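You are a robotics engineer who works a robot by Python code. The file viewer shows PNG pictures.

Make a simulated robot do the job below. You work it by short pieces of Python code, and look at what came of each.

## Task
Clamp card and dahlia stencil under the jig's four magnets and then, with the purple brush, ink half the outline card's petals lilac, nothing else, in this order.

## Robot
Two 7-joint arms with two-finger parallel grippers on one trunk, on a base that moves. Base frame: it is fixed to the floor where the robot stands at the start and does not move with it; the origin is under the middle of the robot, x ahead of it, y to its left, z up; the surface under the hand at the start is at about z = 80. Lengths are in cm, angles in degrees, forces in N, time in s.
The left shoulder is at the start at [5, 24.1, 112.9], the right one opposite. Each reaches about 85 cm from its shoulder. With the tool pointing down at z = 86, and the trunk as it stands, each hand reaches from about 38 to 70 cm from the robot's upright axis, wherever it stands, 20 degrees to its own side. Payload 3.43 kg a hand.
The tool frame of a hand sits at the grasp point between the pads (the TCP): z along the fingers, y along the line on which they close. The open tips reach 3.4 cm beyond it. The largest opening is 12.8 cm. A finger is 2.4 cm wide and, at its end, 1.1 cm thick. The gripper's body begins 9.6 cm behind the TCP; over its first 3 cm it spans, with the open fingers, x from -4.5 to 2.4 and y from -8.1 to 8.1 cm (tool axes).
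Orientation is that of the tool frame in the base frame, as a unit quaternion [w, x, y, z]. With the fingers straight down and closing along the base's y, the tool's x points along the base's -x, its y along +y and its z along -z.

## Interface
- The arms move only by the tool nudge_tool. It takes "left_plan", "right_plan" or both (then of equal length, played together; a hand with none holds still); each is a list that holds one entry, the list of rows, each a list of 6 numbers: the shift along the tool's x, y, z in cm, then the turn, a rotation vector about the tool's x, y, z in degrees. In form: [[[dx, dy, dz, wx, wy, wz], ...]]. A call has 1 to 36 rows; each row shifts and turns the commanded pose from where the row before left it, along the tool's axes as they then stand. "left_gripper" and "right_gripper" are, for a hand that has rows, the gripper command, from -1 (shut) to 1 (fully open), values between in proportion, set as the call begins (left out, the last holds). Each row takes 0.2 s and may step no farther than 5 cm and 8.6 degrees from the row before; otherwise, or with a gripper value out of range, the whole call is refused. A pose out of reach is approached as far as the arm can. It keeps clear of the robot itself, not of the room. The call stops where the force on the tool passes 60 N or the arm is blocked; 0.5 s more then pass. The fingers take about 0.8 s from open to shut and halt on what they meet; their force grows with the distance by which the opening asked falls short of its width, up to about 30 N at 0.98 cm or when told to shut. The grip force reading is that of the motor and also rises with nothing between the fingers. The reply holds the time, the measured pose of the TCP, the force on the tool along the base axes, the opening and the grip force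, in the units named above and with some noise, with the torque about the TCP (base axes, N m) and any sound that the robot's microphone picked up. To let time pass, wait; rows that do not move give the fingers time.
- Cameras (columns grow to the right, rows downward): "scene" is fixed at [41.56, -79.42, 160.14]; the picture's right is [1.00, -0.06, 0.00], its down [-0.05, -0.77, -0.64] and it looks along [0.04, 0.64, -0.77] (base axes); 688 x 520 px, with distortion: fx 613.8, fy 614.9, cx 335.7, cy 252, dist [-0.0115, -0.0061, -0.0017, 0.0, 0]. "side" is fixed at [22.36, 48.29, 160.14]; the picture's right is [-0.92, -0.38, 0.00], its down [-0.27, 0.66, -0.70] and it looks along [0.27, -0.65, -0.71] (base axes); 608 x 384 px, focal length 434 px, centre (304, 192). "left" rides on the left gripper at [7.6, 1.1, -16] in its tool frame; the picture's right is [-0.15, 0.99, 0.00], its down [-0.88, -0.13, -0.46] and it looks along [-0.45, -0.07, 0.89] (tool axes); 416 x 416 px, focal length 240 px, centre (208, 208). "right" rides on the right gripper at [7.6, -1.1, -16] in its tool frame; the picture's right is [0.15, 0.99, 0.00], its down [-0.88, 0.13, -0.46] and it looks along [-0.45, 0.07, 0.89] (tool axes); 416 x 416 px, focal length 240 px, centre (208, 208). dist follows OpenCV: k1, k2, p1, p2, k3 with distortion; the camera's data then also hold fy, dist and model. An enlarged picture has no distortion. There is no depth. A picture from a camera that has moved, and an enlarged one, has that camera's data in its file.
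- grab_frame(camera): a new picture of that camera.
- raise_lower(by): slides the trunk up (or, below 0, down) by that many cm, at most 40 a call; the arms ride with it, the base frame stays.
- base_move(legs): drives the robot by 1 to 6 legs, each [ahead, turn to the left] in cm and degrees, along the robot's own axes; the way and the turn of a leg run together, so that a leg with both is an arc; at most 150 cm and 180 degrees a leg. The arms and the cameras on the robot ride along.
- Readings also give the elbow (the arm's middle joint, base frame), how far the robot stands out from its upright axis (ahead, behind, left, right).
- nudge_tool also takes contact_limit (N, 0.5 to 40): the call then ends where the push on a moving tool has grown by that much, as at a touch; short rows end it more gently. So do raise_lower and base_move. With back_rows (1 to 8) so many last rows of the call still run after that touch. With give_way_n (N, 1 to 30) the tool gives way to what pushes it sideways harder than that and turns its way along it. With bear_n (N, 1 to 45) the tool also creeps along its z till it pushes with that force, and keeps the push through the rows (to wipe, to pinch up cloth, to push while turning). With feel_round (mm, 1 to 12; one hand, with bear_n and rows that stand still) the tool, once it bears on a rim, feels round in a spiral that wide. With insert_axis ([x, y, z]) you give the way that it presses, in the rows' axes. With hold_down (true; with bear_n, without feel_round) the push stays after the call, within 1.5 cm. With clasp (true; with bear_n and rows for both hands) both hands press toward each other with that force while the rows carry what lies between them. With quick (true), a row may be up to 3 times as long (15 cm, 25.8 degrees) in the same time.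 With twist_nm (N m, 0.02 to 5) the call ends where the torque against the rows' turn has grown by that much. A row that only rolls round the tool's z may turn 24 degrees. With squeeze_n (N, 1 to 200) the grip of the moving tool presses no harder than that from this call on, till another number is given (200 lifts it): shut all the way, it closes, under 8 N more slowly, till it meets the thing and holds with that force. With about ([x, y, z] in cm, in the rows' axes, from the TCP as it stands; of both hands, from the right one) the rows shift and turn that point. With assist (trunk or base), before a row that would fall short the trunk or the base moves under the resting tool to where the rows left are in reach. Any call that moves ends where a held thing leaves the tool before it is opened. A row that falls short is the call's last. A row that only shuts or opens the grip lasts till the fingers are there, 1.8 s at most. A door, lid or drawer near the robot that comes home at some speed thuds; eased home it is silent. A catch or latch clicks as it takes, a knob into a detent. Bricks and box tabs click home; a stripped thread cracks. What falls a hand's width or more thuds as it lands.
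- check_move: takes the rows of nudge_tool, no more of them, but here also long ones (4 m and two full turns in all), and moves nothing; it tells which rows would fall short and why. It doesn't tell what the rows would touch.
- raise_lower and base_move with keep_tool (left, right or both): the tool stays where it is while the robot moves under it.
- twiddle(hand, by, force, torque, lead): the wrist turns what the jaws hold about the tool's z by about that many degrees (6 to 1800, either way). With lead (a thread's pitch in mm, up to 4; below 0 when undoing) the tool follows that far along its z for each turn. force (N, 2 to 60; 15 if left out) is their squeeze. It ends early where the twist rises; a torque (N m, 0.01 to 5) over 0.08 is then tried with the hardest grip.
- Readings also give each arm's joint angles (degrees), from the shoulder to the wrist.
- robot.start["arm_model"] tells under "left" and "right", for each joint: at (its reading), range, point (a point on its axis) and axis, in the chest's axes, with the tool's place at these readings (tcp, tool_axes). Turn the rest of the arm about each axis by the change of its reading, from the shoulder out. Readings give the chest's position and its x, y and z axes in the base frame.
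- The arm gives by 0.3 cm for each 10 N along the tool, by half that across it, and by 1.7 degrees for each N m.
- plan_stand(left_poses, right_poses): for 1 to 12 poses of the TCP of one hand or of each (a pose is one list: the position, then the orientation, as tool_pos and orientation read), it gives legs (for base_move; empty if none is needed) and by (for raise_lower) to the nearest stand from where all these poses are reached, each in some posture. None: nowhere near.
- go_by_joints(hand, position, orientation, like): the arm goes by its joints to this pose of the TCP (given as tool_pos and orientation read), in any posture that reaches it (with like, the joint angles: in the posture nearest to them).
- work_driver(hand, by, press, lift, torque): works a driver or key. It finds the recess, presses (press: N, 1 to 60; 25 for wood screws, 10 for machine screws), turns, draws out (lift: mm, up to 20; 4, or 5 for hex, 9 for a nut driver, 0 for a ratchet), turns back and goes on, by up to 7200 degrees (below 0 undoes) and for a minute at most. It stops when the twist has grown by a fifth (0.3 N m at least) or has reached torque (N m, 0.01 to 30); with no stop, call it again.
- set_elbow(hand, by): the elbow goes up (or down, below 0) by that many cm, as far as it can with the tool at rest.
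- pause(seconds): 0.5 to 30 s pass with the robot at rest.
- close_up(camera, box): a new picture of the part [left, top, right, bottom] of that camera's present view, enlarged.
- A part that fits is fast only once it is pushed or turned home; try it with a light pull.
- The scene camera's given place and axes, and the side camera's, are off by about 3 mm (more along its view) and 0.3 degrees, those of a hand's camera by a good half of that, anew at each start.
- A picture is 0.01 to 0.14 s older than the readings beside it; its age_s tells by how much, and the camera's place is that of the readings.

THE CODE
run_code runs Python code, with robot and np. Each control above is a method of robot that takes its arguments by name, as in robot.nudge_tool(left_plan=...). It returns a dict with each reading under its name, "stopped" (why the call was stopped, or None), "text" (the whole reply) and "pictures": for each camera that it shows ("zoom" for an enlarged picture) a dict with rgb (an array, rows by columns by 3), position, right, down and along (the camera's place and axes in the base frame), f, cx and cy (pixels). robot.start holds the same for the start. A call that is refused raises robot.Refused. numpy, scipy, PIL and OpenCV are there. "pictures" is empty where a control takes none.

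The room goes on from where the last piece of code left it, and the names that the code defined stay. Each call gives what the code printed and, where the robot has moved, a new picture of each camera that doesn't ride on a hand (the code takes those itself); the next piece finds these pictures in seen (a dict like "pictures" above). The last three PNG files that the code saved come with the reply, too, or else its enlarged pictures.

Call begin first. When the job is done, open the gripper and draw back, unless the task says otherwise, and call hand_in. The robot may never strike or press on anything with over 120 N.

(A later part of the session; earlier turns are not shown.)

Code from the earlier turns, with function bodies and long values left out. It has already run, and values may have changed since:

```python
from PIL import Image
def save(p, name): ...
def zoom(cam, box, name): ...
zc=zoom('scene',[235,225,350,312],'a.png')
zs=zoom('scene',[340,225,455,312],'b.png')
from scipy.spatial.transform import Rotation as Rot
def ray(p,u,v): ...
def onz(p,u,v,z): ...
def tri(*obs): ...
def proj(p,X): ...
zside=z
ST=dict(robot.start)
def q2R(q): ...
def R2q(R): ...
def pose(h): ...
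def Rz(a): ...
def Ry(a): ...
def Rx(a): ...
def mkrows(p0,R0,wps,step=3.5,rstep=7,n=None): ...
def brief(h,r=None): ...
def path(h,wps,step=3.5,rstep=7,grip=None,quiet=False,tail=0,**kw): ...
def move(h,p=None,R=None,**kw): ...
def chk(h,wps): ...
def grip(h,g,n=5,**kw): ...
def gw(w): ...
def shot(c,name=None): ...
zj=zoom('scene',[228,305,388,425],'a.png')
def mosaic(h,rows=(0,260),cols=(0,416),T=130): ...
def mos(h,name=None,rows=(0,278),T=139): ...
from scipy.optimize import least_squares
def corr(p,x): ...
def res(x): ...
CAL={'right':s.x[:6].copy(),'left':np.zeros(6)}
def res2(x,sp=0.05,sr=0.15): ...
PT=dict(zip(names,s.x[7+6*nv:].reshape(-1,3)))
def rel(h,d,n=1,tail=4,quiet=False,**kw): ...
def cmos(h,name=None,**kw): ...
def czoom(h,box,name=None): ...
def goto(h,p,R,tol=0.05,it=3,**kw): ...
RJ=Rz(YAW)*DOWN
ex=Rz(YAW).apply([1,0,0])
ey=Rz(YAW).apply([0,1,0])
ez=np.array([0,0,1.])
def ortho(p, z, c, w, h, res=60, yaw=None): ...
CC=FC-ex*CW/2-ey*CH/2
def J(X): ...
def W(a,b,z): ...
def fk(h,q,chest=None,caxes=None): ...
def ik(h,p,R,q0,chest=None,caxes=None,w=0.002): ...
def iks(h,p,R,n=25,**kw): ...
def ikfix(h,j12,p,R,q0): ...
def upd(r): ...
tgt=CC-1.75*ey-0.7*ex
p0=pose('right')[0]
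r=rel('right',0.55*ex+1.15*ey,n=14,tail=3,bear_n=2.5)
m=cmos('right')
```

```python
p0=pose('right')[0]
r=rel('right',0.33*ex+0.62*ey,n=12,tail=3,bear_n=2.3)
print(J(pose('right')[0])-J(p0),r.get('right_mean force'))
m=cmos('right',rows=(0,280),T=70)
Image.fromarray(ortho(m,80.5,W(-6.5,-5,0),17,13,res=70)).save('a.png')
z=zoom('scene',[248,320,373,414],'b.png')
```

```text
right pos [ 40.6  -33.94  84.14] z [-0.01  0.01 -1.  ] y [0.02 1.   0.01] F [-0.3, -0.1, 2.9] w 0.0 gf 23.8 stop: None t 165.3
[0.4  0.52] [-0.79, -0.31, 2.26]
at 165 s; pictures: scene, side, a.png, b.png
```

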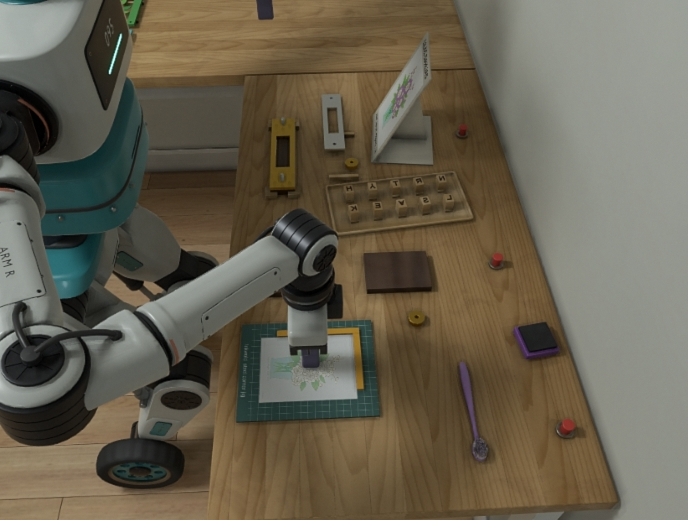

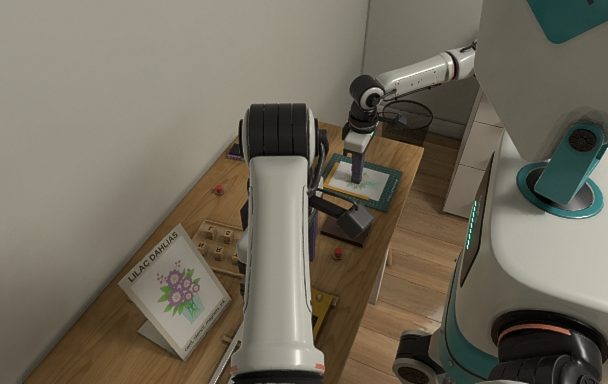

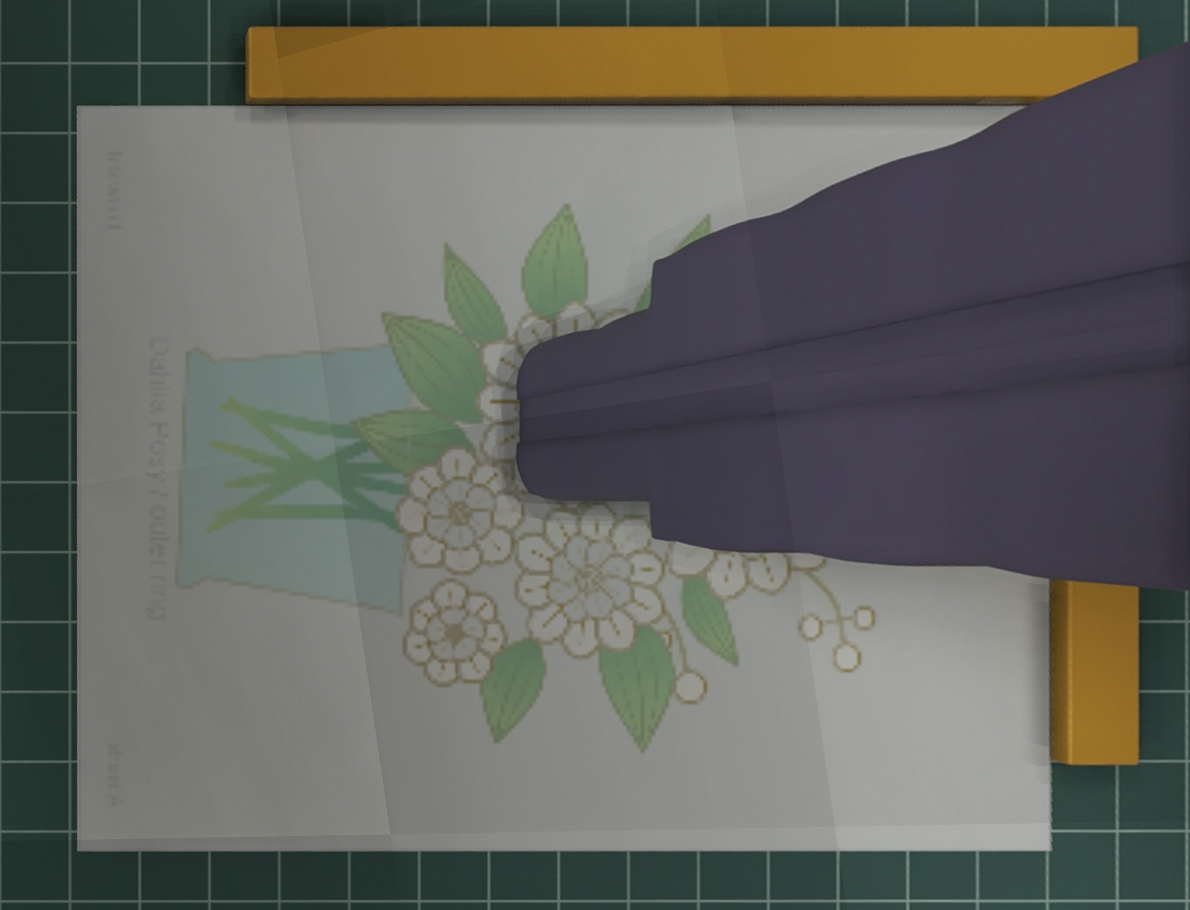

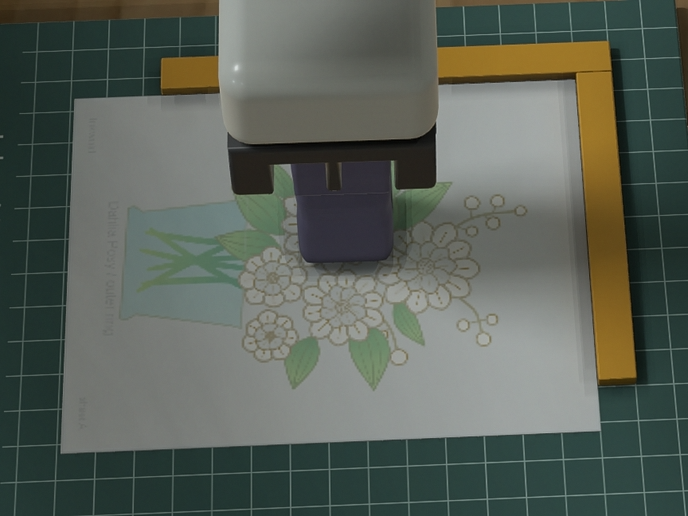

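```python
r=rel('right',0.06*ex+0.06*ey+0.5*ez,n=3,tail=1)
r=rel('right',[0,0,2.5],n=4,tail=1)
goto('right',W(-4,-5,87.5),RJ,it=0,grip=1)
m=cmos('right',rows=(0,280),T=70)
reg0=m
Image.fromarray(ortho(m,80.5,W(-6.5,-5,0),17,13,res=75)).save('a.png')
```

```text
right pos [ 40.59 -33.74  84.44] z [-0.01  0.01 -1.  ] y [0.02 1.   0.01] F [0.1, 0.3, 0.3] w 0.0 gf 24.2 stop: None t 166.2
right pos [ 40.64 -33.86  87.02] z [-0.01  0.01 -1.  ] y [0.02 1.   0.01] F [0.7, 0.3, 0.5] w 0.0 gf 23.4 stop: None t 167.4
right pos [ 43.02 -34.27  87.6 ] z [ 0.  0. -1.] y [0.01 1.   0.  ] F [0.2, -0.2, -0.7] w 12.8 gf 0.0 stop: None t 168.6
at 169 s; pictures: scene, side, a.png
```

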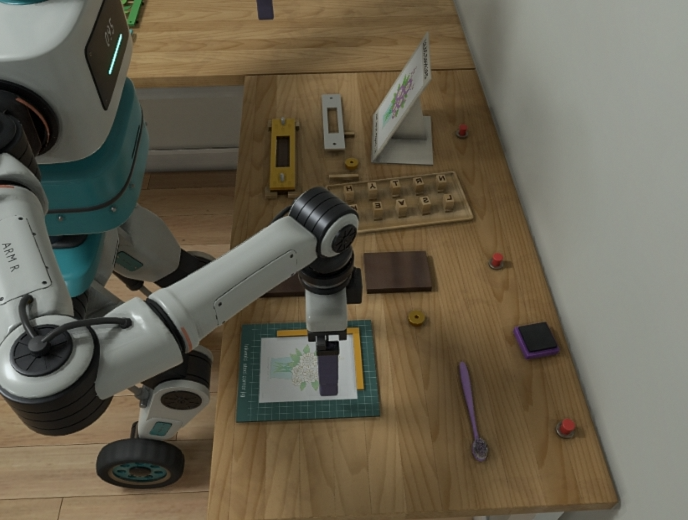

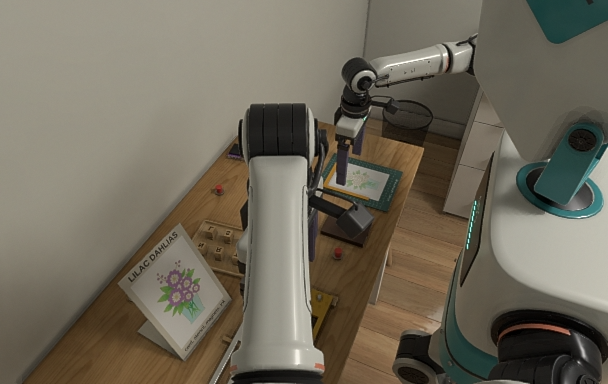

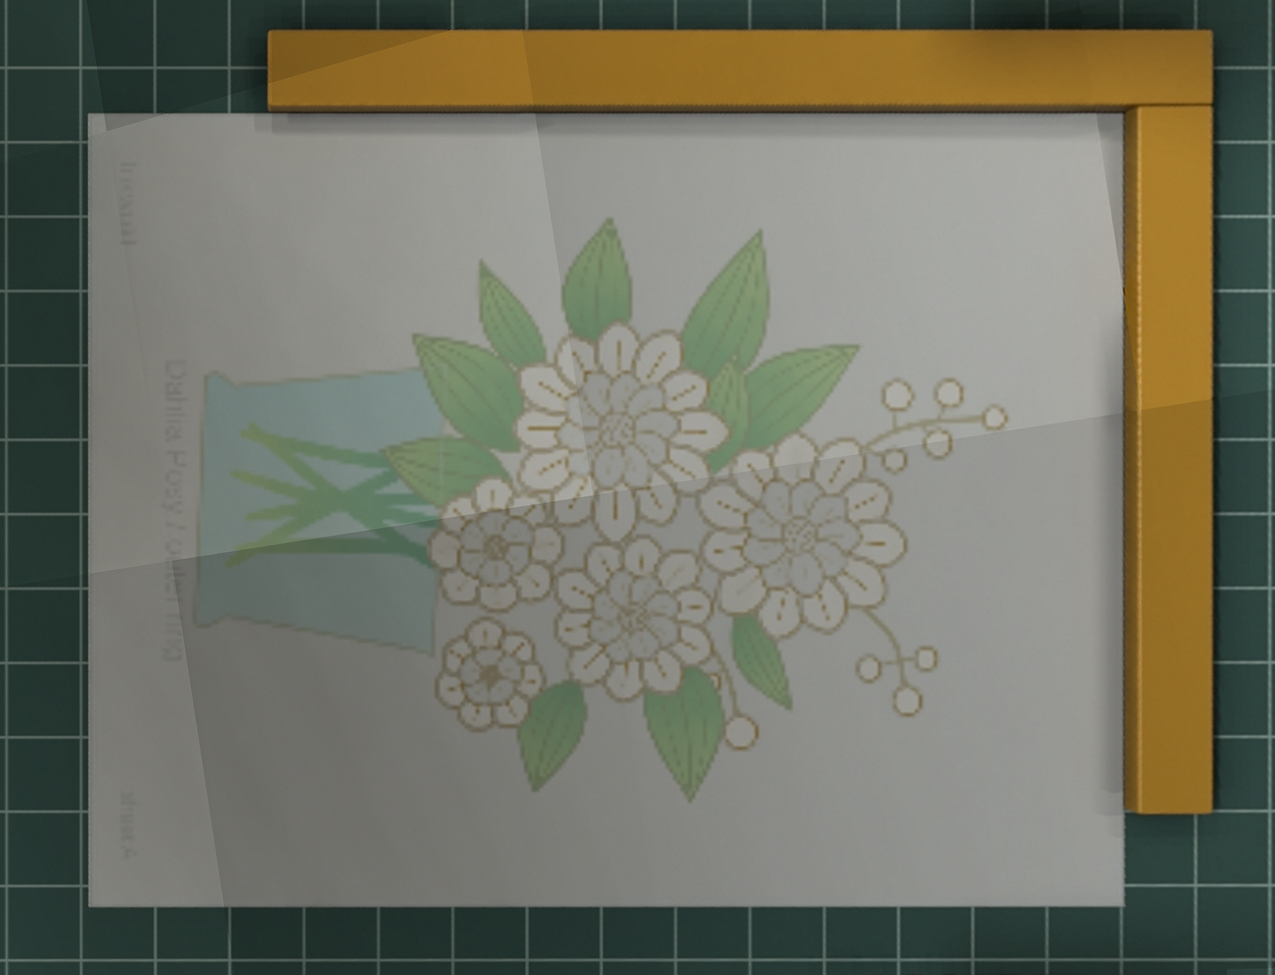

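```python
move('right',[40,-20,91],RJ)
goto('right',np.array([35.0,-9.4,88.5]),RJ,it=0,grip=gw(6))
print(ST['right_joint angles'])
def zat(h,X,half=25,name=None):
    p=shot(h); p=corr(p,CAL[h]) if h in CAL else p
    u,v=proj(p,X); Wd,Hd=p['rgb'].shape[1],p['rgb'].shape[0]
    u=np.clip(u,half*Wd/Hd,Wd-half*Wd/Hd); v=np.clip(v,half,Hd-half)
    return czoom(h,[round(u-half*Wd/Hd),round(v-half),round(u+half*Wd/Hd),round(v+half)],name)
za=zat('right',[37.2,-9.36,81],half=30,name='a.png')
zb2=zat('scene',[37.2,-9.36,81],half=30,name='b.png')
zc2=zat('side',[37.2,-9.36,81],half=30,name='c.png')
```

```text
right pos [ 40.06 -19.99  90.89] z [ 0.   -0.01 -1.  ] y [ 0.03  1.   -0.01] F [0.7, 0.9, 0.0] w 12.8 gf 0.1 stop: None t 170.0
right pos [34.8  -9.42 88.28] z [-0.  0. -1.] y [0.01 1.   0.  ] F [-0.2, -0.5, -0.6] w 6.06 gf 0.1 stop: None t 171.6
[86.9, 33.4, -89.2, 121.5, -92.4, 90.4, -90.9]
at 172 s; pictures: scene, side, a.png, b.png, c.png
```

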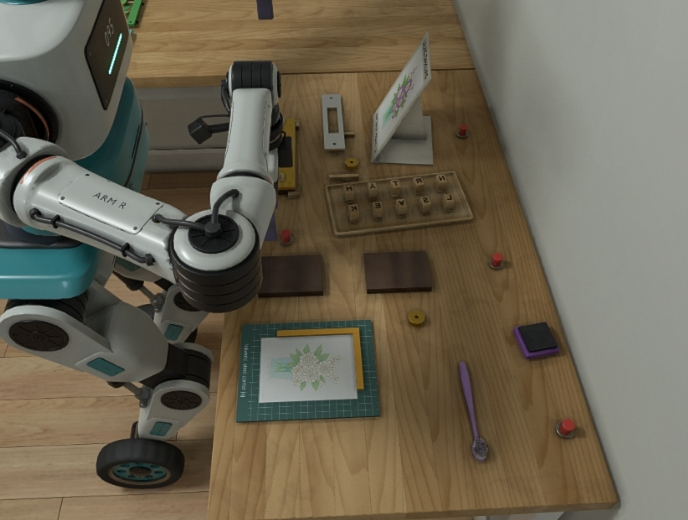

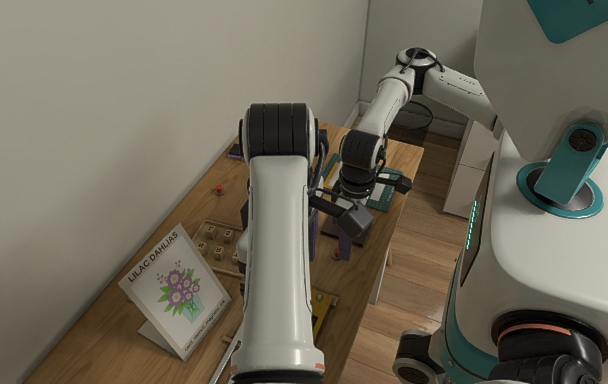

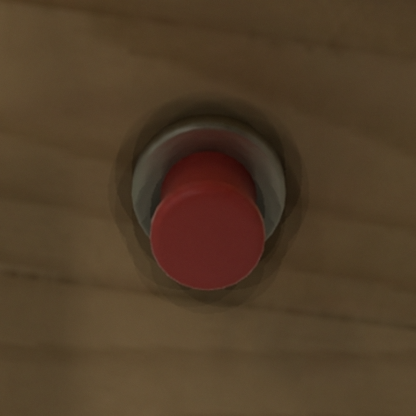

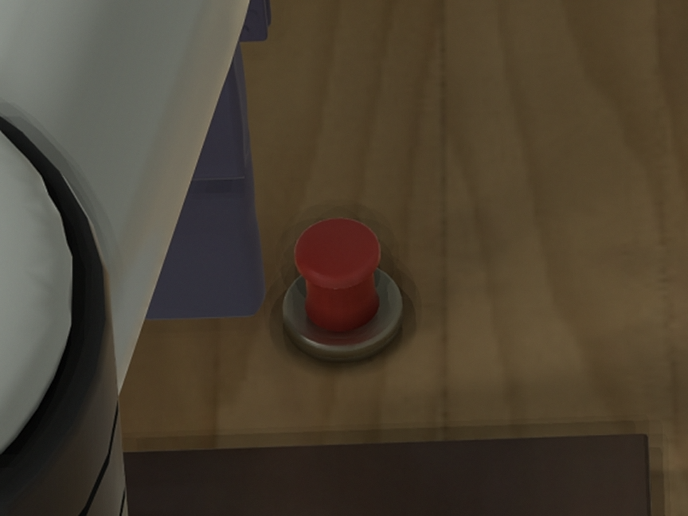

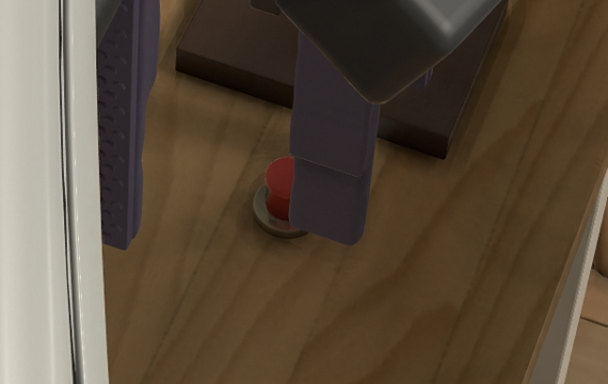

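```python
so=[(zc,'c_nr',(68,452)),(zc,'c_nl',(86,145)),(zc,'c_fl',(575,128)),(zc,'c_fr',(591,432)),
(zs,'s_nr',(105,426)),(zs,'s_nl',(80,125)),(zs,'s_fl',(563,109)),(zs,'s_fr',(620,407)),
(zj,'j_nl',(61,84)),(zj,'j_fl',(614,64)),(zj,'j_fr',(653,476)),(zj,'j_nr',(35,502)),(zj,'f_out',(562,97)),(zj,'f_nend_out',(211,110)),(zj,'f_rend_out',(584,360))]
def fitcam(so):
    f=lambda x: np.r_[np.concatenate([(proj(corr(p,x),PT[n])-uv)/p['f']*100/0.04 for p,n,uv in so]),x[:3]/0.3,x[3:]/0.3]
    s=least_squares(f,np.zeros(6)); print(s.x,'rms cm',0.04*np.sqrt(np.mean(s.fun[:-6]**2))); return s.x
CAL['scene']=fitcam(so)
CAL['side']=fitcam([(zside,'c_nr',(465,267)),(zside,'c_nl',(435,342)),(zside,'s_fr',(202,187)),(zside,'s_fl',(159,250)),(zside,'j_nr',(513,161)),(zside,'j_nl',(479,254))])
zb2c=corr(zb2,CAL['scene'])
print('top',tri((za,207,241),(zb2c,338,250)),'base',tri((za,209,191),(zb2c,343,309)))
print('top dia',np.linalg.norm(onz(za,150,238,82)-onz(za,265,243,82)),'base dia',np.linalg.norm(onz(za,132,190,80.3)-onz(za,287,192,80.3)))
zm2=zoom('scene',[440,115,488,151],'a.png'); zm3=zoom('scene',[473,244,521,280],'b.png'); zm4=zoom('scene',[542,410,590,446],'c.png')
```

```text
[-0.19  0.05 -0.03  0.31  0.12  0.3 ] rms cm 0.017791505401664676
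[ 0.   -0.28 -0.12 -0.13  0.42  0.16] rms cm 0.08460845333422391
top (array([37.24, -9.36, 82.06]), [0.04, 0.04]) base (array([37.22, -9.34, 80.25]), [0.02, 0.02])
top dia 1.6921456233296677 base dia 2.41673847158279
at 172 s; pictures: a.png, b.png, c.png
```

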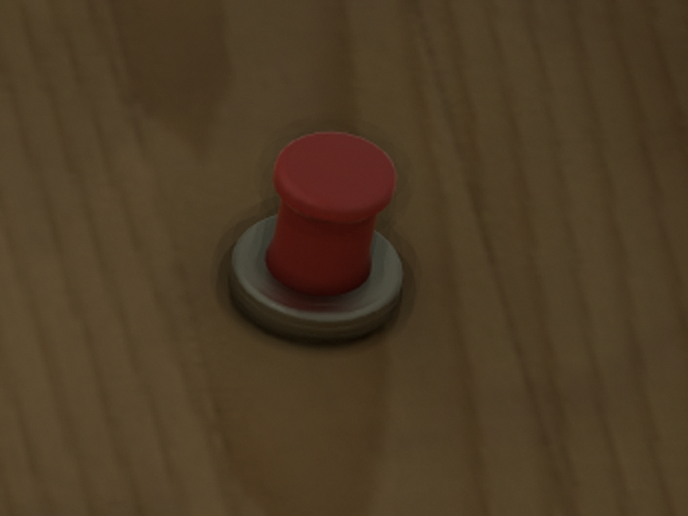

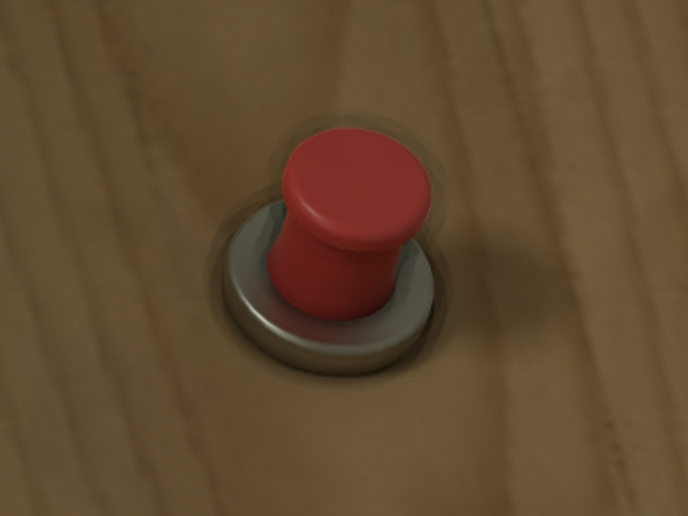

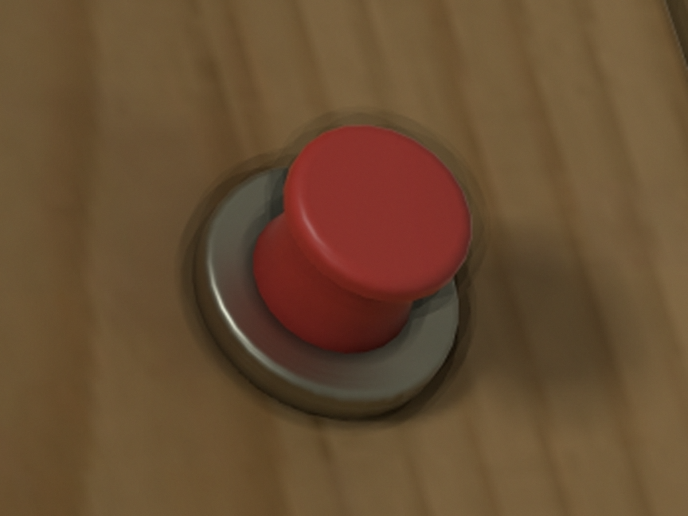

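```python
M1=np.array([37.23,-9.35]); 
M2=onz(corr(zm2,CAL['scene']),335,173,82.05)[:2]; M3=onz(corr(zm3,CAL['scene']),357,184,82.05)[:2]; M4=onz(corr(zm4,CAL['scene']),378,210,82.05)[:2]
print(M2,M3,M4)
goto('right',np.r_[M1,86.3],RJ,it=1,grip=gw(4))
move('right',np.r_[M1,84.15],RJ,step=0.4,tail=3,contact_limit=4)
goto('right',np.r_[M1,84.15],RJ,it=0)
grip('right',-1,n=7,squeeze_n=15)
z=czoom('right',[168,130,258,220],'a.png')
rel('right',[0,0,3],n=6,tail=3)
z=czoom('right',[168,130,258,220],'b.png')
```

```text
[73.01 16.67] [ 72.07 -16.93] [ 74.76 -46.45]
right pos [37.31 -9.41 86.3 ] z [-0.01  0.   -1.  ] y [0.02 1.   0.  ] F [0.7, 0.4, -0.1] w 3.93 gf 0.0 stop: None t 173.8
right pos [37.32 -9.13 84.24] z [ 0. -0. -1.] y [0.03 1.   0.  ] F [0.0, -1.3, 0.7] w 3.93 gf 0.1 stop: None t 175.8
right pos [37.2  -9.49 84.02] z [ 0.  0. -1.] y [0.01 1.   0.  ] F [-0.5, -0.2, 0.1] w 3.93 gf 0.0 stop: None t 176.9
right pos [37.2  -9.48 84.04] z [ 0.  0. -1.] y [0.01 1.   0.  ] F [-0.6, 0.2, -0.4] w 1.56 gf 13.8 stop: None t 180.1
right pos [37.05 -9.22 87.21] z [ 0.  0. -1.] y [0.01 1.   0.  ] F [0.1, 0.0, -0.4] w 1.56 gf 13.6 stop: None t 182.0
at 182 s; pictures: scene, side, a.png, b.png
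```

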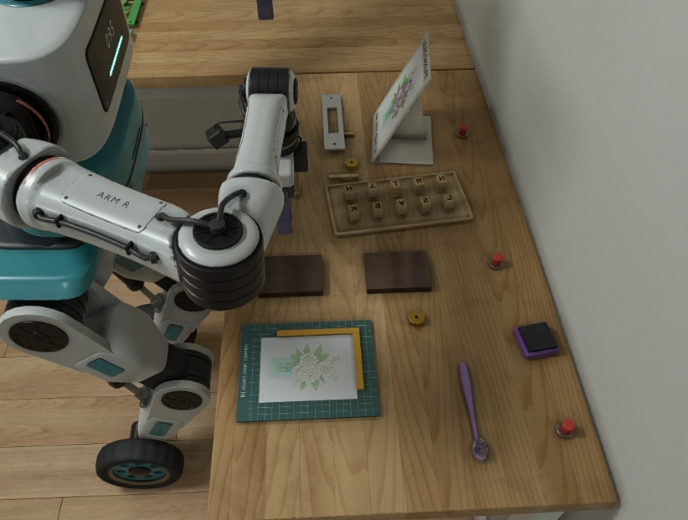

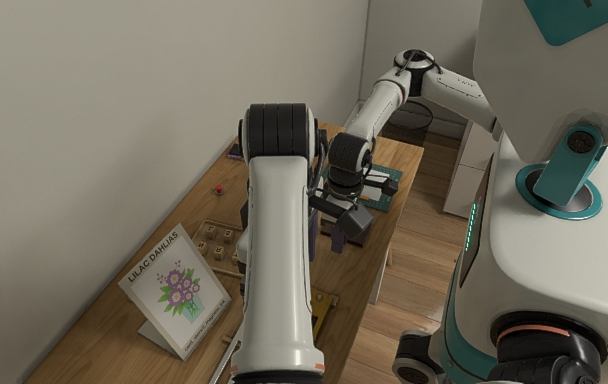

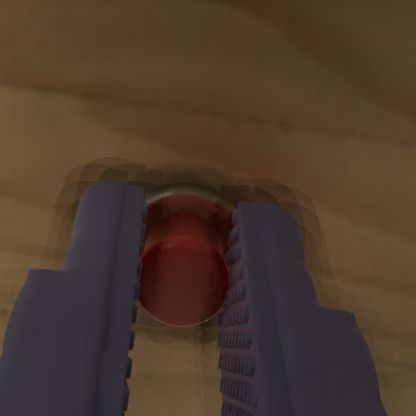

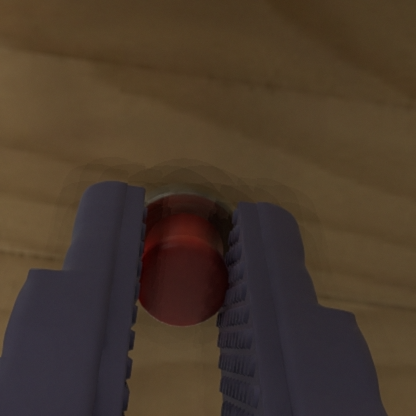

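```python
move('right',W(-1.7,-1.7,87.5),RJ,step=2,tail=2)
goto('right',W(-1.7,-1.7,85.6),RJ,it=1,step=0.6)
print(J(pose('right')[0]))
z=czoom('right',[138,110,288,260],'b.png')
r=rel('right',[0,0,-0.6],n=6,tail=2,contact_limit=2.5); print(J(pose('right')[0]),r.get('right_mean force'))
z=czoom('right',[138,110,288,260],'a.png')
```

```text
right pos [ 45.36 -31.28  87.33] z [-0. -0. -1.] y [ 0.02  1.   -0.  ] F [-0.5, 0.0, -0.9] w 1.56 gf 13.1 stop: None t 184.9
right pos [ 45.23 -31.18  85.63] z [ 0.  0. -1.] y [0.02 1.   0.  ] F [-0.2, -0.2, -1.0] w 1.56 gf 13.3 stop: None t 187.5
[-1.79 -1.87]
right pos [ 45.22 -31.04  85.09] z [ 0.  0. -1.] y [0.02 1.   0.  ] F [0.0, -0.1, -0.6] w 1.56 gf 13.0 stop: None t 189.3
[-1.8  -1.73] [0.1, -0.08, -0.16]
at 189 s; pictures: scene, side, b.png, a.png
```

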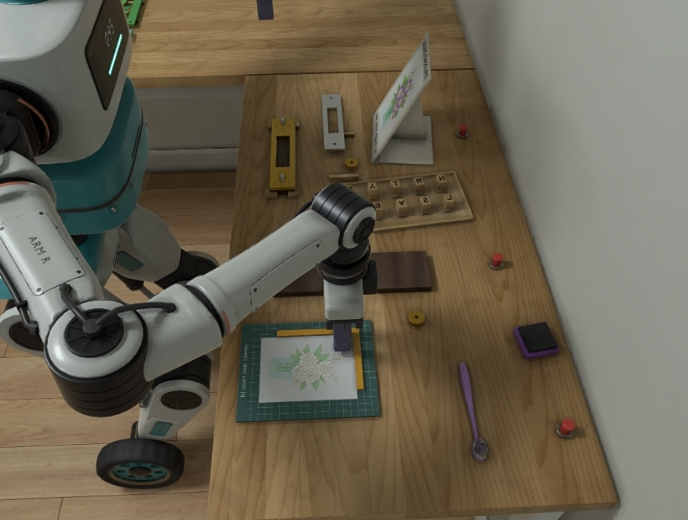

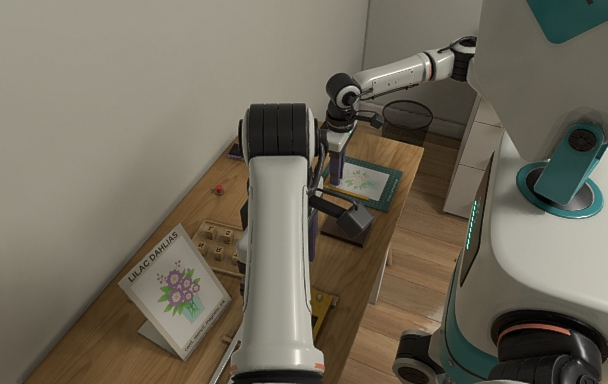

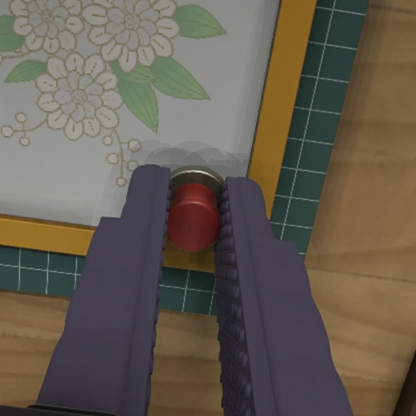

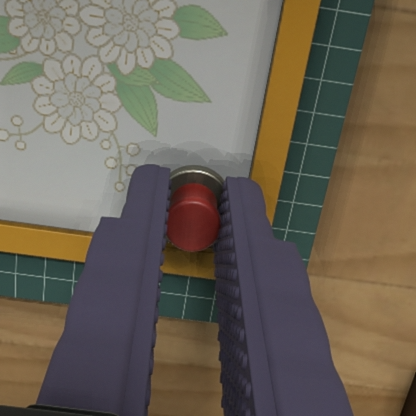

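```python
for i in range(6):
    r=rel('right',[0.015,0.015,-0.15],n=2,tail=4); print(J(pose('right')[0]),r.get('right_mean force'))
    if r['right_mean force'][2]>0.8: break
z=czoom('right',[138,110,288,260],'a.png')
```

```text
right pos [ 45.23 -31.11  84.93] z [ 0.  0. -1.] y [0.02 1.   0.  ] F [0.5, 0.4, -0.8] w 1.56 gf 13.4 stop: None t 190.6
[-1.79 -1.8 ] [0.02, -0.05, 0.12]
right pos [ 45.27 -31.02  84.84] z [ 0.  0. -1.] y [0.02 1.   0.  ] F [-0.7, -0.1, -0.2] w 1.56 gf 13.8 stop: None t 191.9
[-1.75 -1.71] [0.04, 0.0, -0.19]
right pos [ 45.23 -30.94  84.78] z [ 0.  0. -1.] y [0.02 1.   0.  ] F [-0.1, -0.4, 1.0] w 1.56 gf 13.7 stop: None t 193.2
[-1.79 -1.63] [-0.09, 0.36, 0.58]
right pos [ 45.44 -31.04  84.54] z [ 0. -0. -1.] y [0.02 1.   0.  ] F [-0.1, 0.5, 4.5] w 1.56 gf 13.6 stop: None t 194.5
[-1.58 -1.73] [-0.44, 0.32, 3.64]
at 195 s; pictures: scene, side, a.png
```

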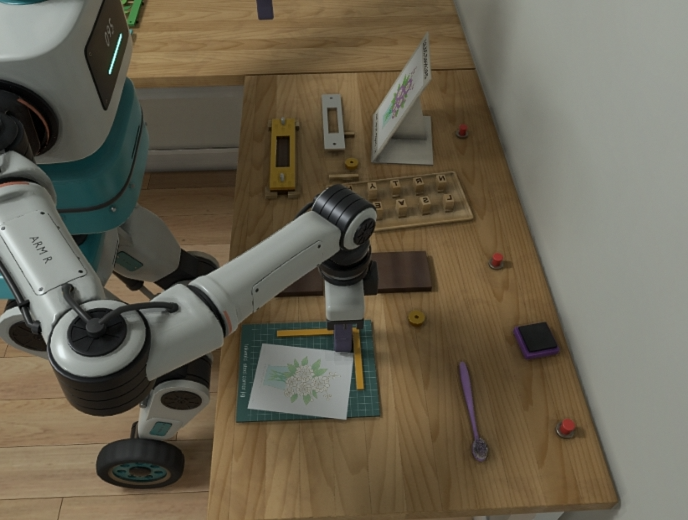

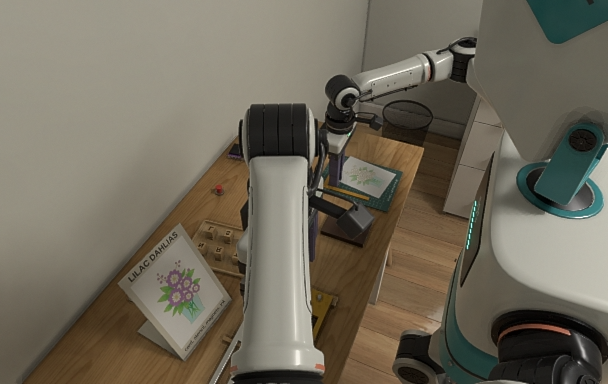

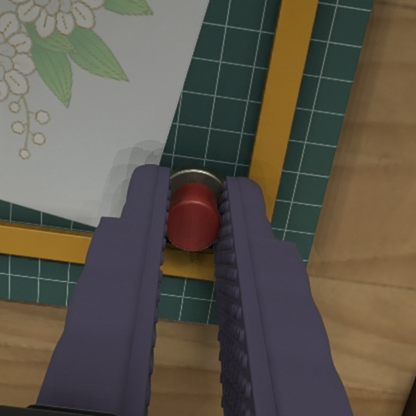

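```python
print(ST['text'])
m=cmos('right',rows=(0,280),T=70)
Image.fromarray(ortho(m,80.5,W(-7,-6,0),21,18,res=55)).save('a.png')
z=zoom('scene',[228,305,388,425],'b.png')
z=zoom('side',[315,145,415,215],'c.png')
```

```text
time_s: 194.5
left_tool_pos: [35.86, 19.99, 112.06]
left_orientation: [-0.001, 0.001, 1.0, -0.001]
left_force: [-0.2, 0.4, 0.5]
left_mean force: [-0.11, -0.17, 0.09]
left_ft_torque: [-0.02, 0.01, -0.02]
left_gripper_width: 12.77
left_finger_force: 0.0
left_joint angles: [126.8, 47.4, -90.9, 109.3, -56.9, 105.7, -113.6]
left_elbow: [23.12, 45.87, 126.63]
right_tool_pos: [45.44, -31.04, 84.54]
right_orientation: [0.001, 0.009, 1.0, 0.0]
right_force: [-0.1, 0.5, 4.5]
right_mean force: [-0.44, 0.32, 3.64]
right_ft_torque: [-0.02, 0.01, -0.01]
right_gripper_width: 1.56
right_finger_force: 13.6
right_joint angles: [83.9, 59.8, -91.0, 102.6, -94.5, 84.5, -135.8]
right_elbow: [22.31, -49.82, 111.34]
right joints allow a turn about the tool's z of: [300.0, -30.0]
trunk travel left (down, up): [-30.3, 9.9]
robot x, y, heading: [0.04, 0.1, -0.1]
stands out: [50.2, 28.0, 51.6, 56.2]
chest position: [-0.06, 0.02, 113.13]
chest axes: [[1.0, 0.0, 0.0003], [0.0, 1.0, -0.0002], [-0.0003, 0.0002, 1.0]]
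at 195 s; pictures: a.png, b.png, c.png
```

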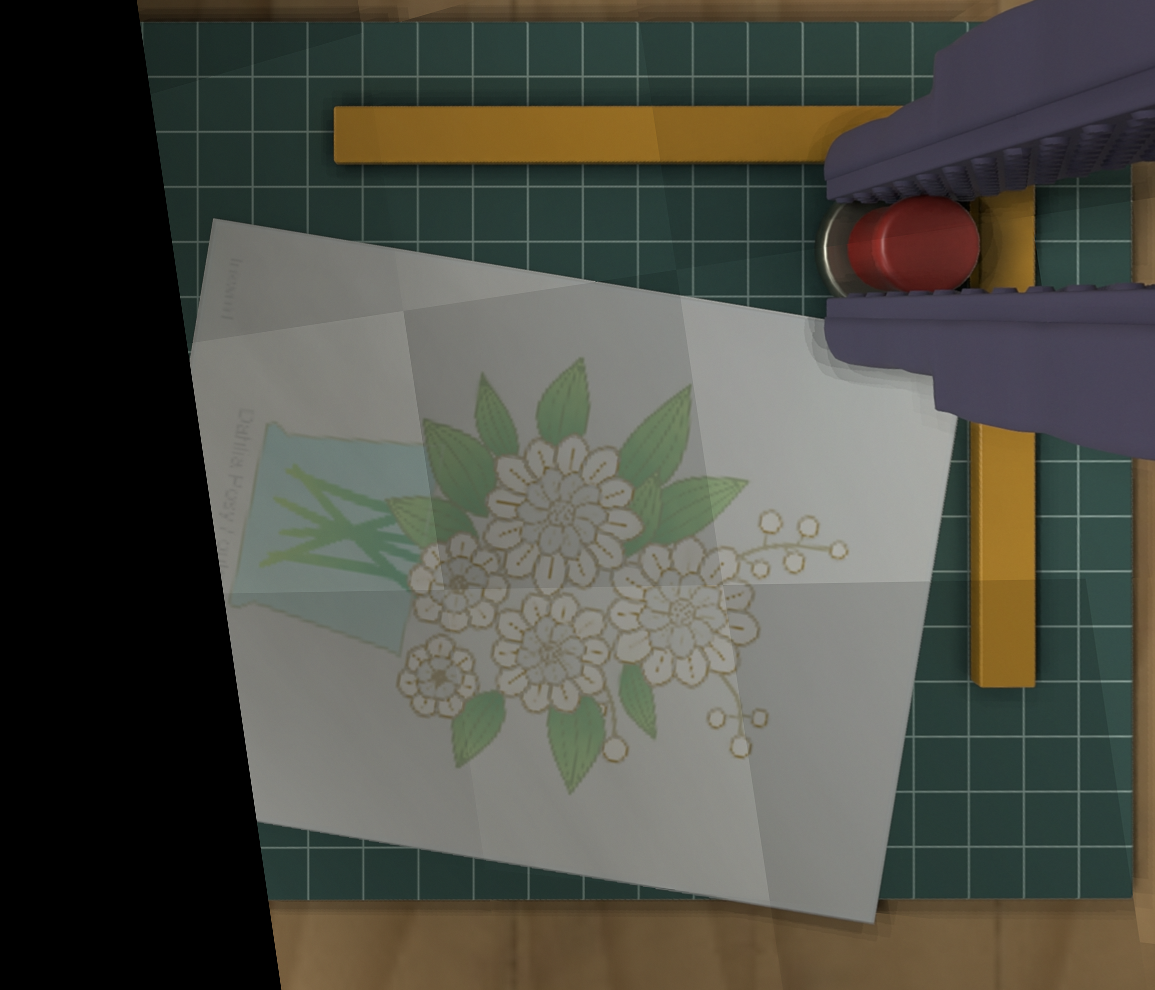

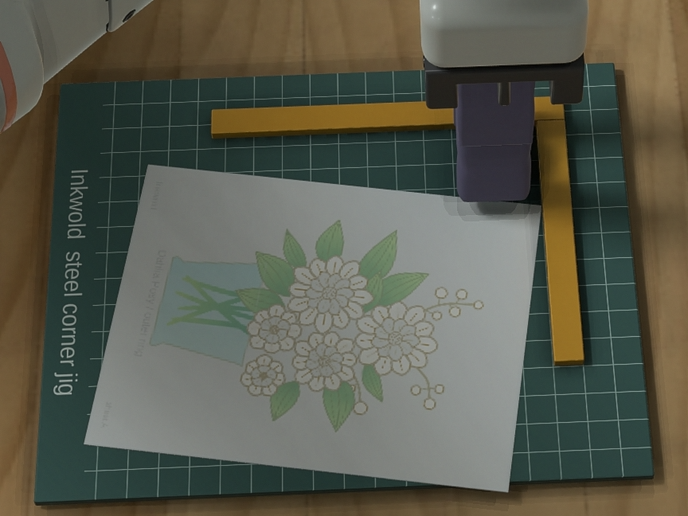

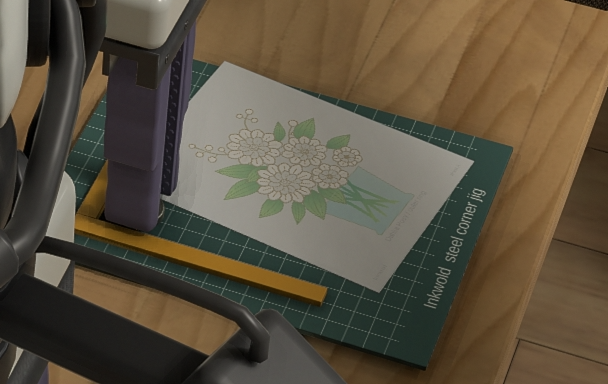

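```python
grip('right',-1,n=3,squeeze_n=25)
for i in range(8):
    r=rel('right',[0,0,0.08],n=1,tail=4,quiet=True); print(r['right_tool_pos'],r.get('right_mean force'))
rel('right',[0,0,2.5],n=5,tail=2)
z=czoom('right',[168,130,258,220],'a.png')
```

```text
right pos [ 45.45 -31.04  84.54] z [ 0. -0. -1.] y [ 0.02  1.   -0.  ] F [0.8, -0.1, 2.9] w 1.45 gf 28.5 stop: None t 195.2
[45.4, -31.01, 84.67] [0.86, -0.21, 2.73]
[45.39, -31.02, 84.68] [-0.23, 0.21, 0.41]
[45.4, -31.02, 84.77] [-0.27, -0.07, -0.35]
[45.31, -30.91, 84.97] [-0.27, -0.14, -0.15]
[45.39, -30.99, 84.91] [0.02, 0.16, 0.09]
[45.34, -31.0, 85.09] [-0.08, 0.01, -0.3]
[45.41, -31.04, 85.13] [0.15, -0.08, 0.07]
[45.39, -31.04, 85.18] [-0.55, 0.31, -0.15]
right pos [ 45.34 -30.93  87.62] z [ 0. -0. -1.] y [0.02 1.   0.  ] F [-0.8, 0.7, -0.3] w 1.45 gf 28.6 stop: None t 205.7
at 206 s; pictures: scene, side, a.png
```

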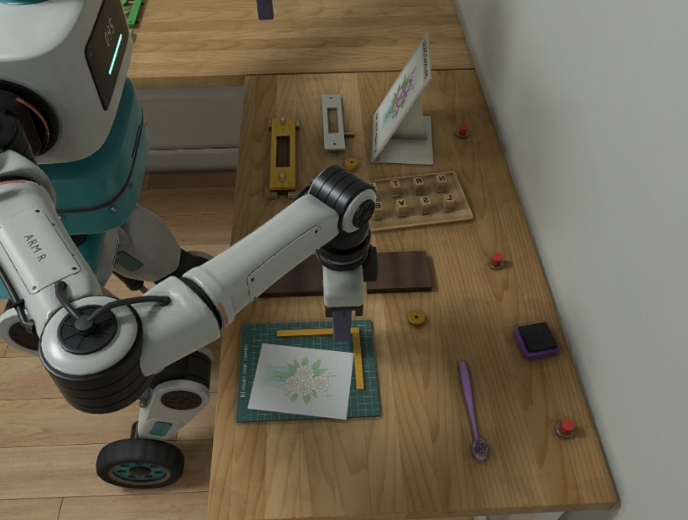

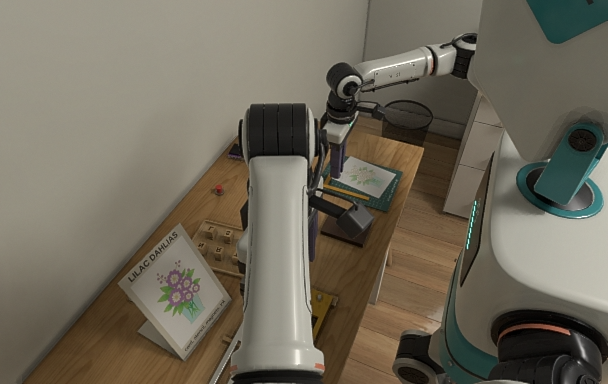

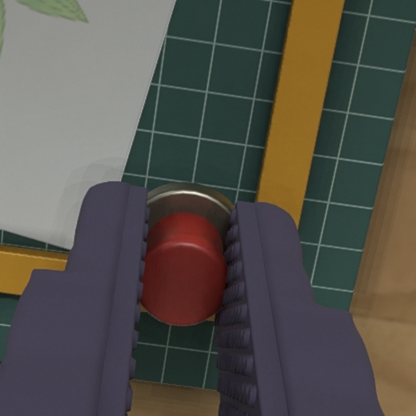

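```python
CMD={h:pose(h) for h in('left','right')}
def sync(h): CMD[h]=pose(h)
def blend(h,p,R,w=0.3):
    pm,Rm=pose(h)
    if np.linalg.norm(pm-p)>0.7 or np.degrees((R.inv()*Rm).magnitude())>2.5: w=1
    CMD[h]=(p+w*(pm-p), R*Rot.from_rotvec(w*(R.inv()*Rm).as_rotvec()))
def go(h,wps,step=3.0,rstep=7,grip=None,tail=3,quiet=False,w=0.3,**kw):
    if isinstance(wps,tuple): wps=[wps]
    p0,R0=CMD[h]
    wps=[(np.array(p,float),R) for p,R in wps]
    rows=mkrows(p0,R0,wps,step,rstep)+[[0.]*6]*tail
    for i in range(0,len(rows),36):
        a={h+'_plan':[rows[i:i+36]]}
        if grip is not None: a[h+'_gripper']=grip
        r=upd(robot.nudge_tool(**a,**kw))
        if r['stopped'] or 'out of reach' in r['text']: break
    if r['stopped'] or 'out of reach' in r['text'] or 'bear_n' in kw: sync(h)
    else: blend(h,*wps[-1],w=w)
    if not quiet: brief(h)
    return r
def by(h,d,**kw):
    p,R=CMD[h]; return go(h,(p+np.array(d,float),R),**kw)
def look(h='right',name='a.png',c=(-7,-6),w=21,hh=18,res=55,T=70,z=80.5):
    m=cmos(h,rows=(0,280),T=T)
    Image.fromarray(ortho(m,z,W(c[0],c[1],0),w,hh,res=res)).save(name); return m
go('right',(W(-8.25,-10.7,87),RJ))
go('right',(W(-8.25,-10.7,85.5),RJ),step=0.5)
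r=go('right',(W(-8.25,-10.7,84.95),RJ),step=0.15,tail=4); print(r.get('right_mean force'))
z=zoom('scene',[228,305,388,425],'b.png')
grip('right',gw(2.6),n=6)
z=zoom('scene',[228,305,388,425],'c.png')
upd(robot.pause(seconds=2))
by('right',[0,0,3],step=0.6)
m=look()
```

```text
right pos [ 38.41 -39.89  87.03] z [-0.  0. -1.] y [0.03 1.   0.  ] F [0.1, 0.3, 0.3] w 1.45 gf 28.5 stop: None t 207.2
right pos [ 38.54 -39.81  85.45] z [ 0.  0. -1.] y [0.02 1.   0.  ] F [1.1, -0.9, -0.3] w 1.45 gf 28.4 stop: None t 208.7
right pos [ 38.64 -39.89  84.94] z [ 0.  0. -1.] y [0.02 1.   0.  ] F [-0.2, -0.2, 0.4] w 1.45 gf 28.4 stop: None t 210.4
[-0.22, 0.03, -0.47]
right pos [ 38.64 -39.89  84.94] z [ 0. -0. -1.] y [0.02 1.   0.  ] F [0.3, -0.3, 0.5] w 2.59 gf 0.1 stop: None t 212.2
right pos [ 38.45 -39.88  88.03] z [ 0. -0. -1.] y [ 0.02  1.   -0.  ] F [-0.8, 0.2, -0.3] w 2.59 gf 0.1 stop: None t 215.9
at 216 s; pictures: scene, side, b.png, c.png, a.png
```

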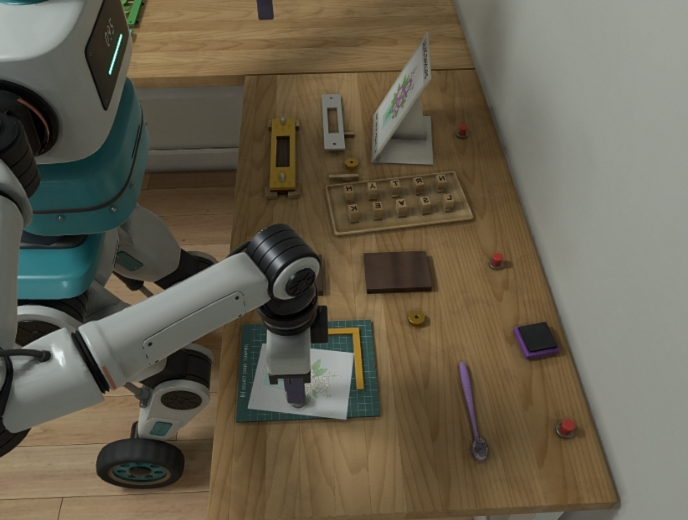

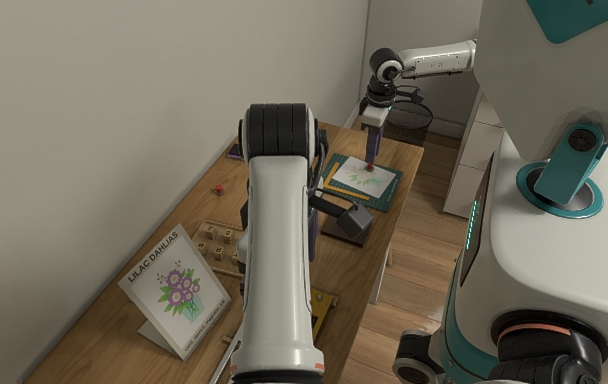

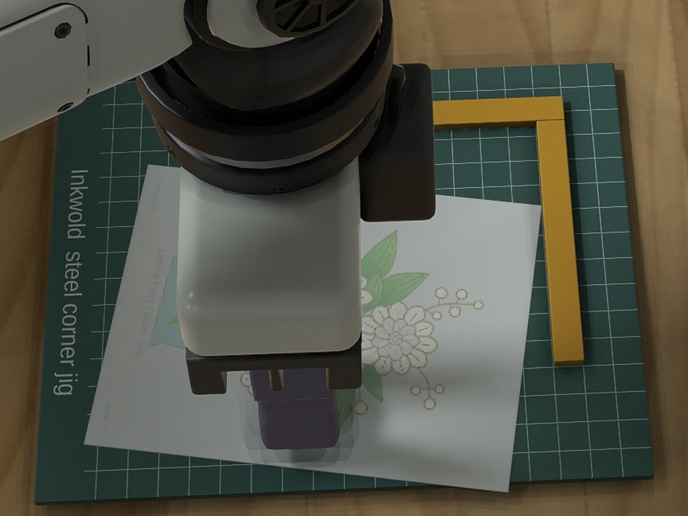

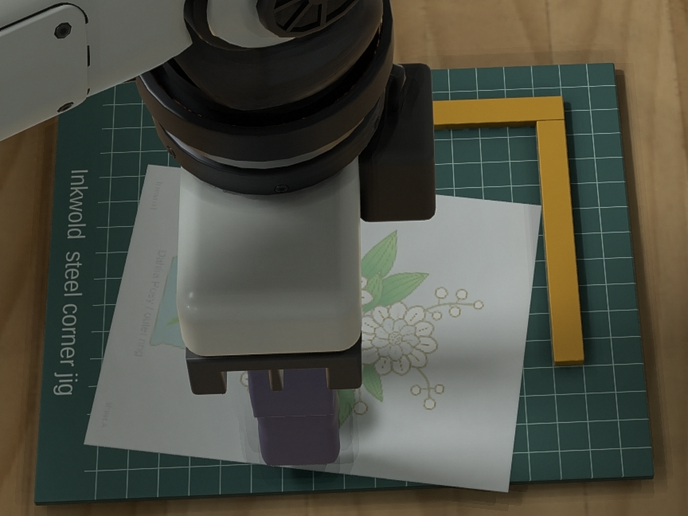

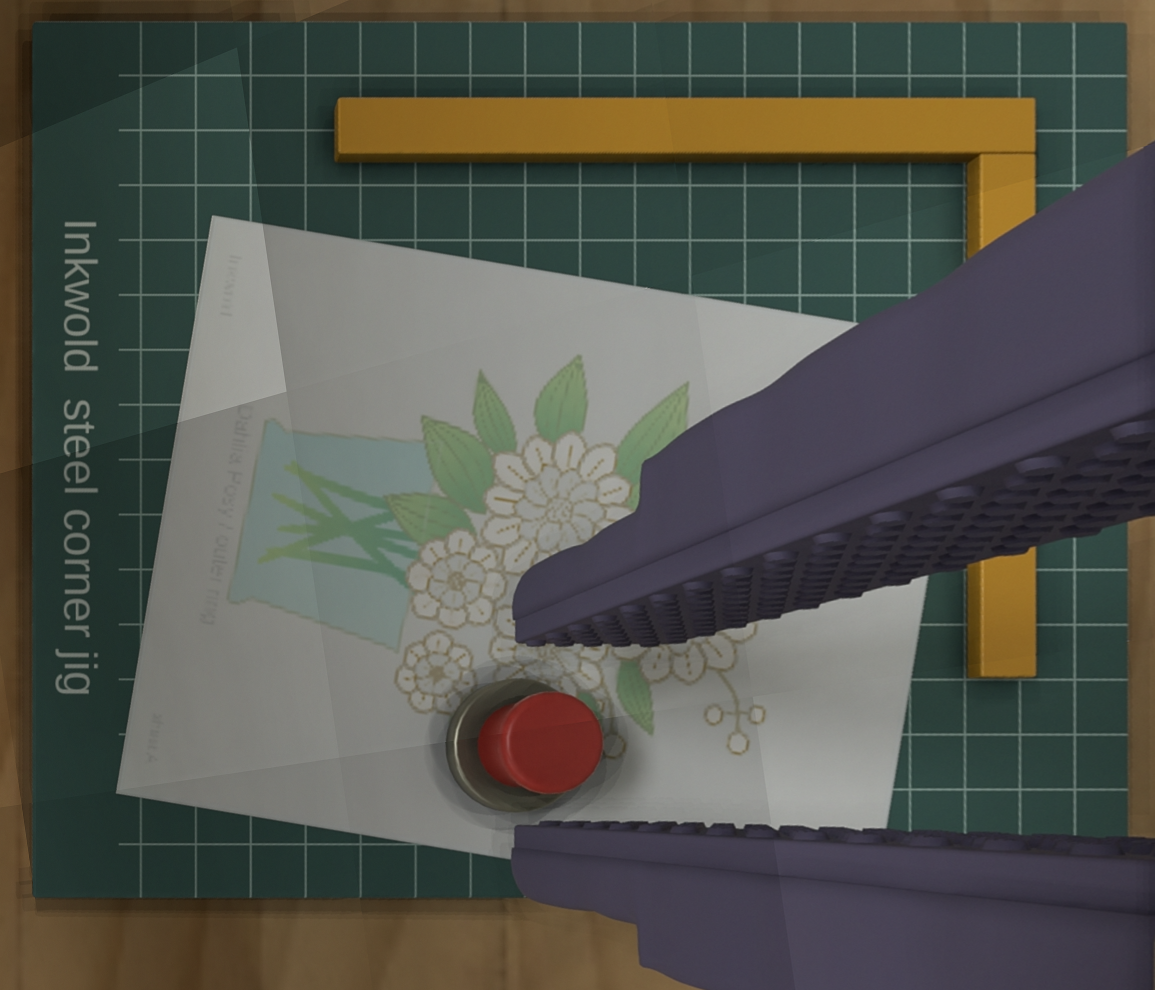

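```python
mp=W(-7-(577.5-513)/55,-6-(746-495)/55,0); print(J(mp))
go('right',(np.r_[mp[:2],84.8],RJ),step=0.5,tail=4)
r=grip('right',-1,n=6,squeeze_n=15)
for i in range(3):
    r=by('right',[0,0,0.12],tail=4,quiet=True); print(r['right_tool_pos'],r.get('right_mean force'))
by('right',[0,0,2.5],step=0.8)
z=zoom('scene',[228,305,388,425],'b.png')
PARK=np.array([54.5,-35.5])
go('right',(np.r_[PARK,87.3],RJ))
go('right',(np.r_[PARK,84.9],RJ),step=0.6)
r=by('right',[0,0,-1.0],step=0.08,contact_limit=2,tail=0)
grip('right',gw(3.2),n=5)
by('right',[0,0,3.5],step=1)
```

```text
[ -8.17 -10.56]
right pos [ 38.59 -39.78  84.86] z [ 0.  0. -1.] y [0.02 1.   0.  ] F [-0.8, 0.3, -0.7] w 2.59 gf 0.0 stop: None t 218.2
right pos [ 38.6  -39.8   84.86] z [-0. -0. -1.] y [ 0.02  1.   -0.  ] F [0.0, -2.3, 0.6] w 1.54 gf 12.9 stop: None t 220.2
[38.59, -39.76, 84.86] [-0.28, -2.01, -2.06]
[38.78, -39.77, 85.03] [-0.33, 0.1, -0.3]
[38.87, -39.74, 85.19] [-0.18, 0.27, -0.2]
right pos [ 38.8  -39.84  87.56] z [-0. -0. -1.] y [ 0.02  1.   -0.  ] F [0.3, -0.9, 0.3] w 1.54 gf 13.2 stop: None t 225.0
right pos [ 54.44 -35.53  87.31] z [ 0. -0. -1.] y [0.01 1.   0.  ] F [-0.2, -0.4, 0.1] w 1.54 gf 13.0 stop: None t 226.9
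right pos [ 54.49 -35.43  84.88] z [ 0. -0. -1.] y [0.01 1.   0.  ] F [0.7, 0.2, -0.3] w 1.54 gf 13.5 stop: None t 228.6
right pos [ 54.41 -35.49  84.38] z [ 0.  0. -1.] y [0.01 1.   0.  ] F [0.9, -0.3, 0.2] w 1.54 gf 13.2 stop: stopped in row 10 (right hand): the force on the tool changed by as much as was asked; the commanded pose now lies on the row's line, as far along as the tool got t 231.2
right pos [ 54.4  -35.49  84.38] z [ 0.  0. -1.] y [0.01 1.   0.  ] F [-0.1, 0.6, -0.2] w 3.14 gf 0.0 stop: None t 232.7
right pos [ 54.45 -35.58  87.65] z [ 0.  0. -1.] y [0.01 1.   0.  ] F [-0.3, -0.4, 0.5] w 3.14 gf 0.2 stop: None t 234.2
at 234 s; pictures: scene, side, b.png
```

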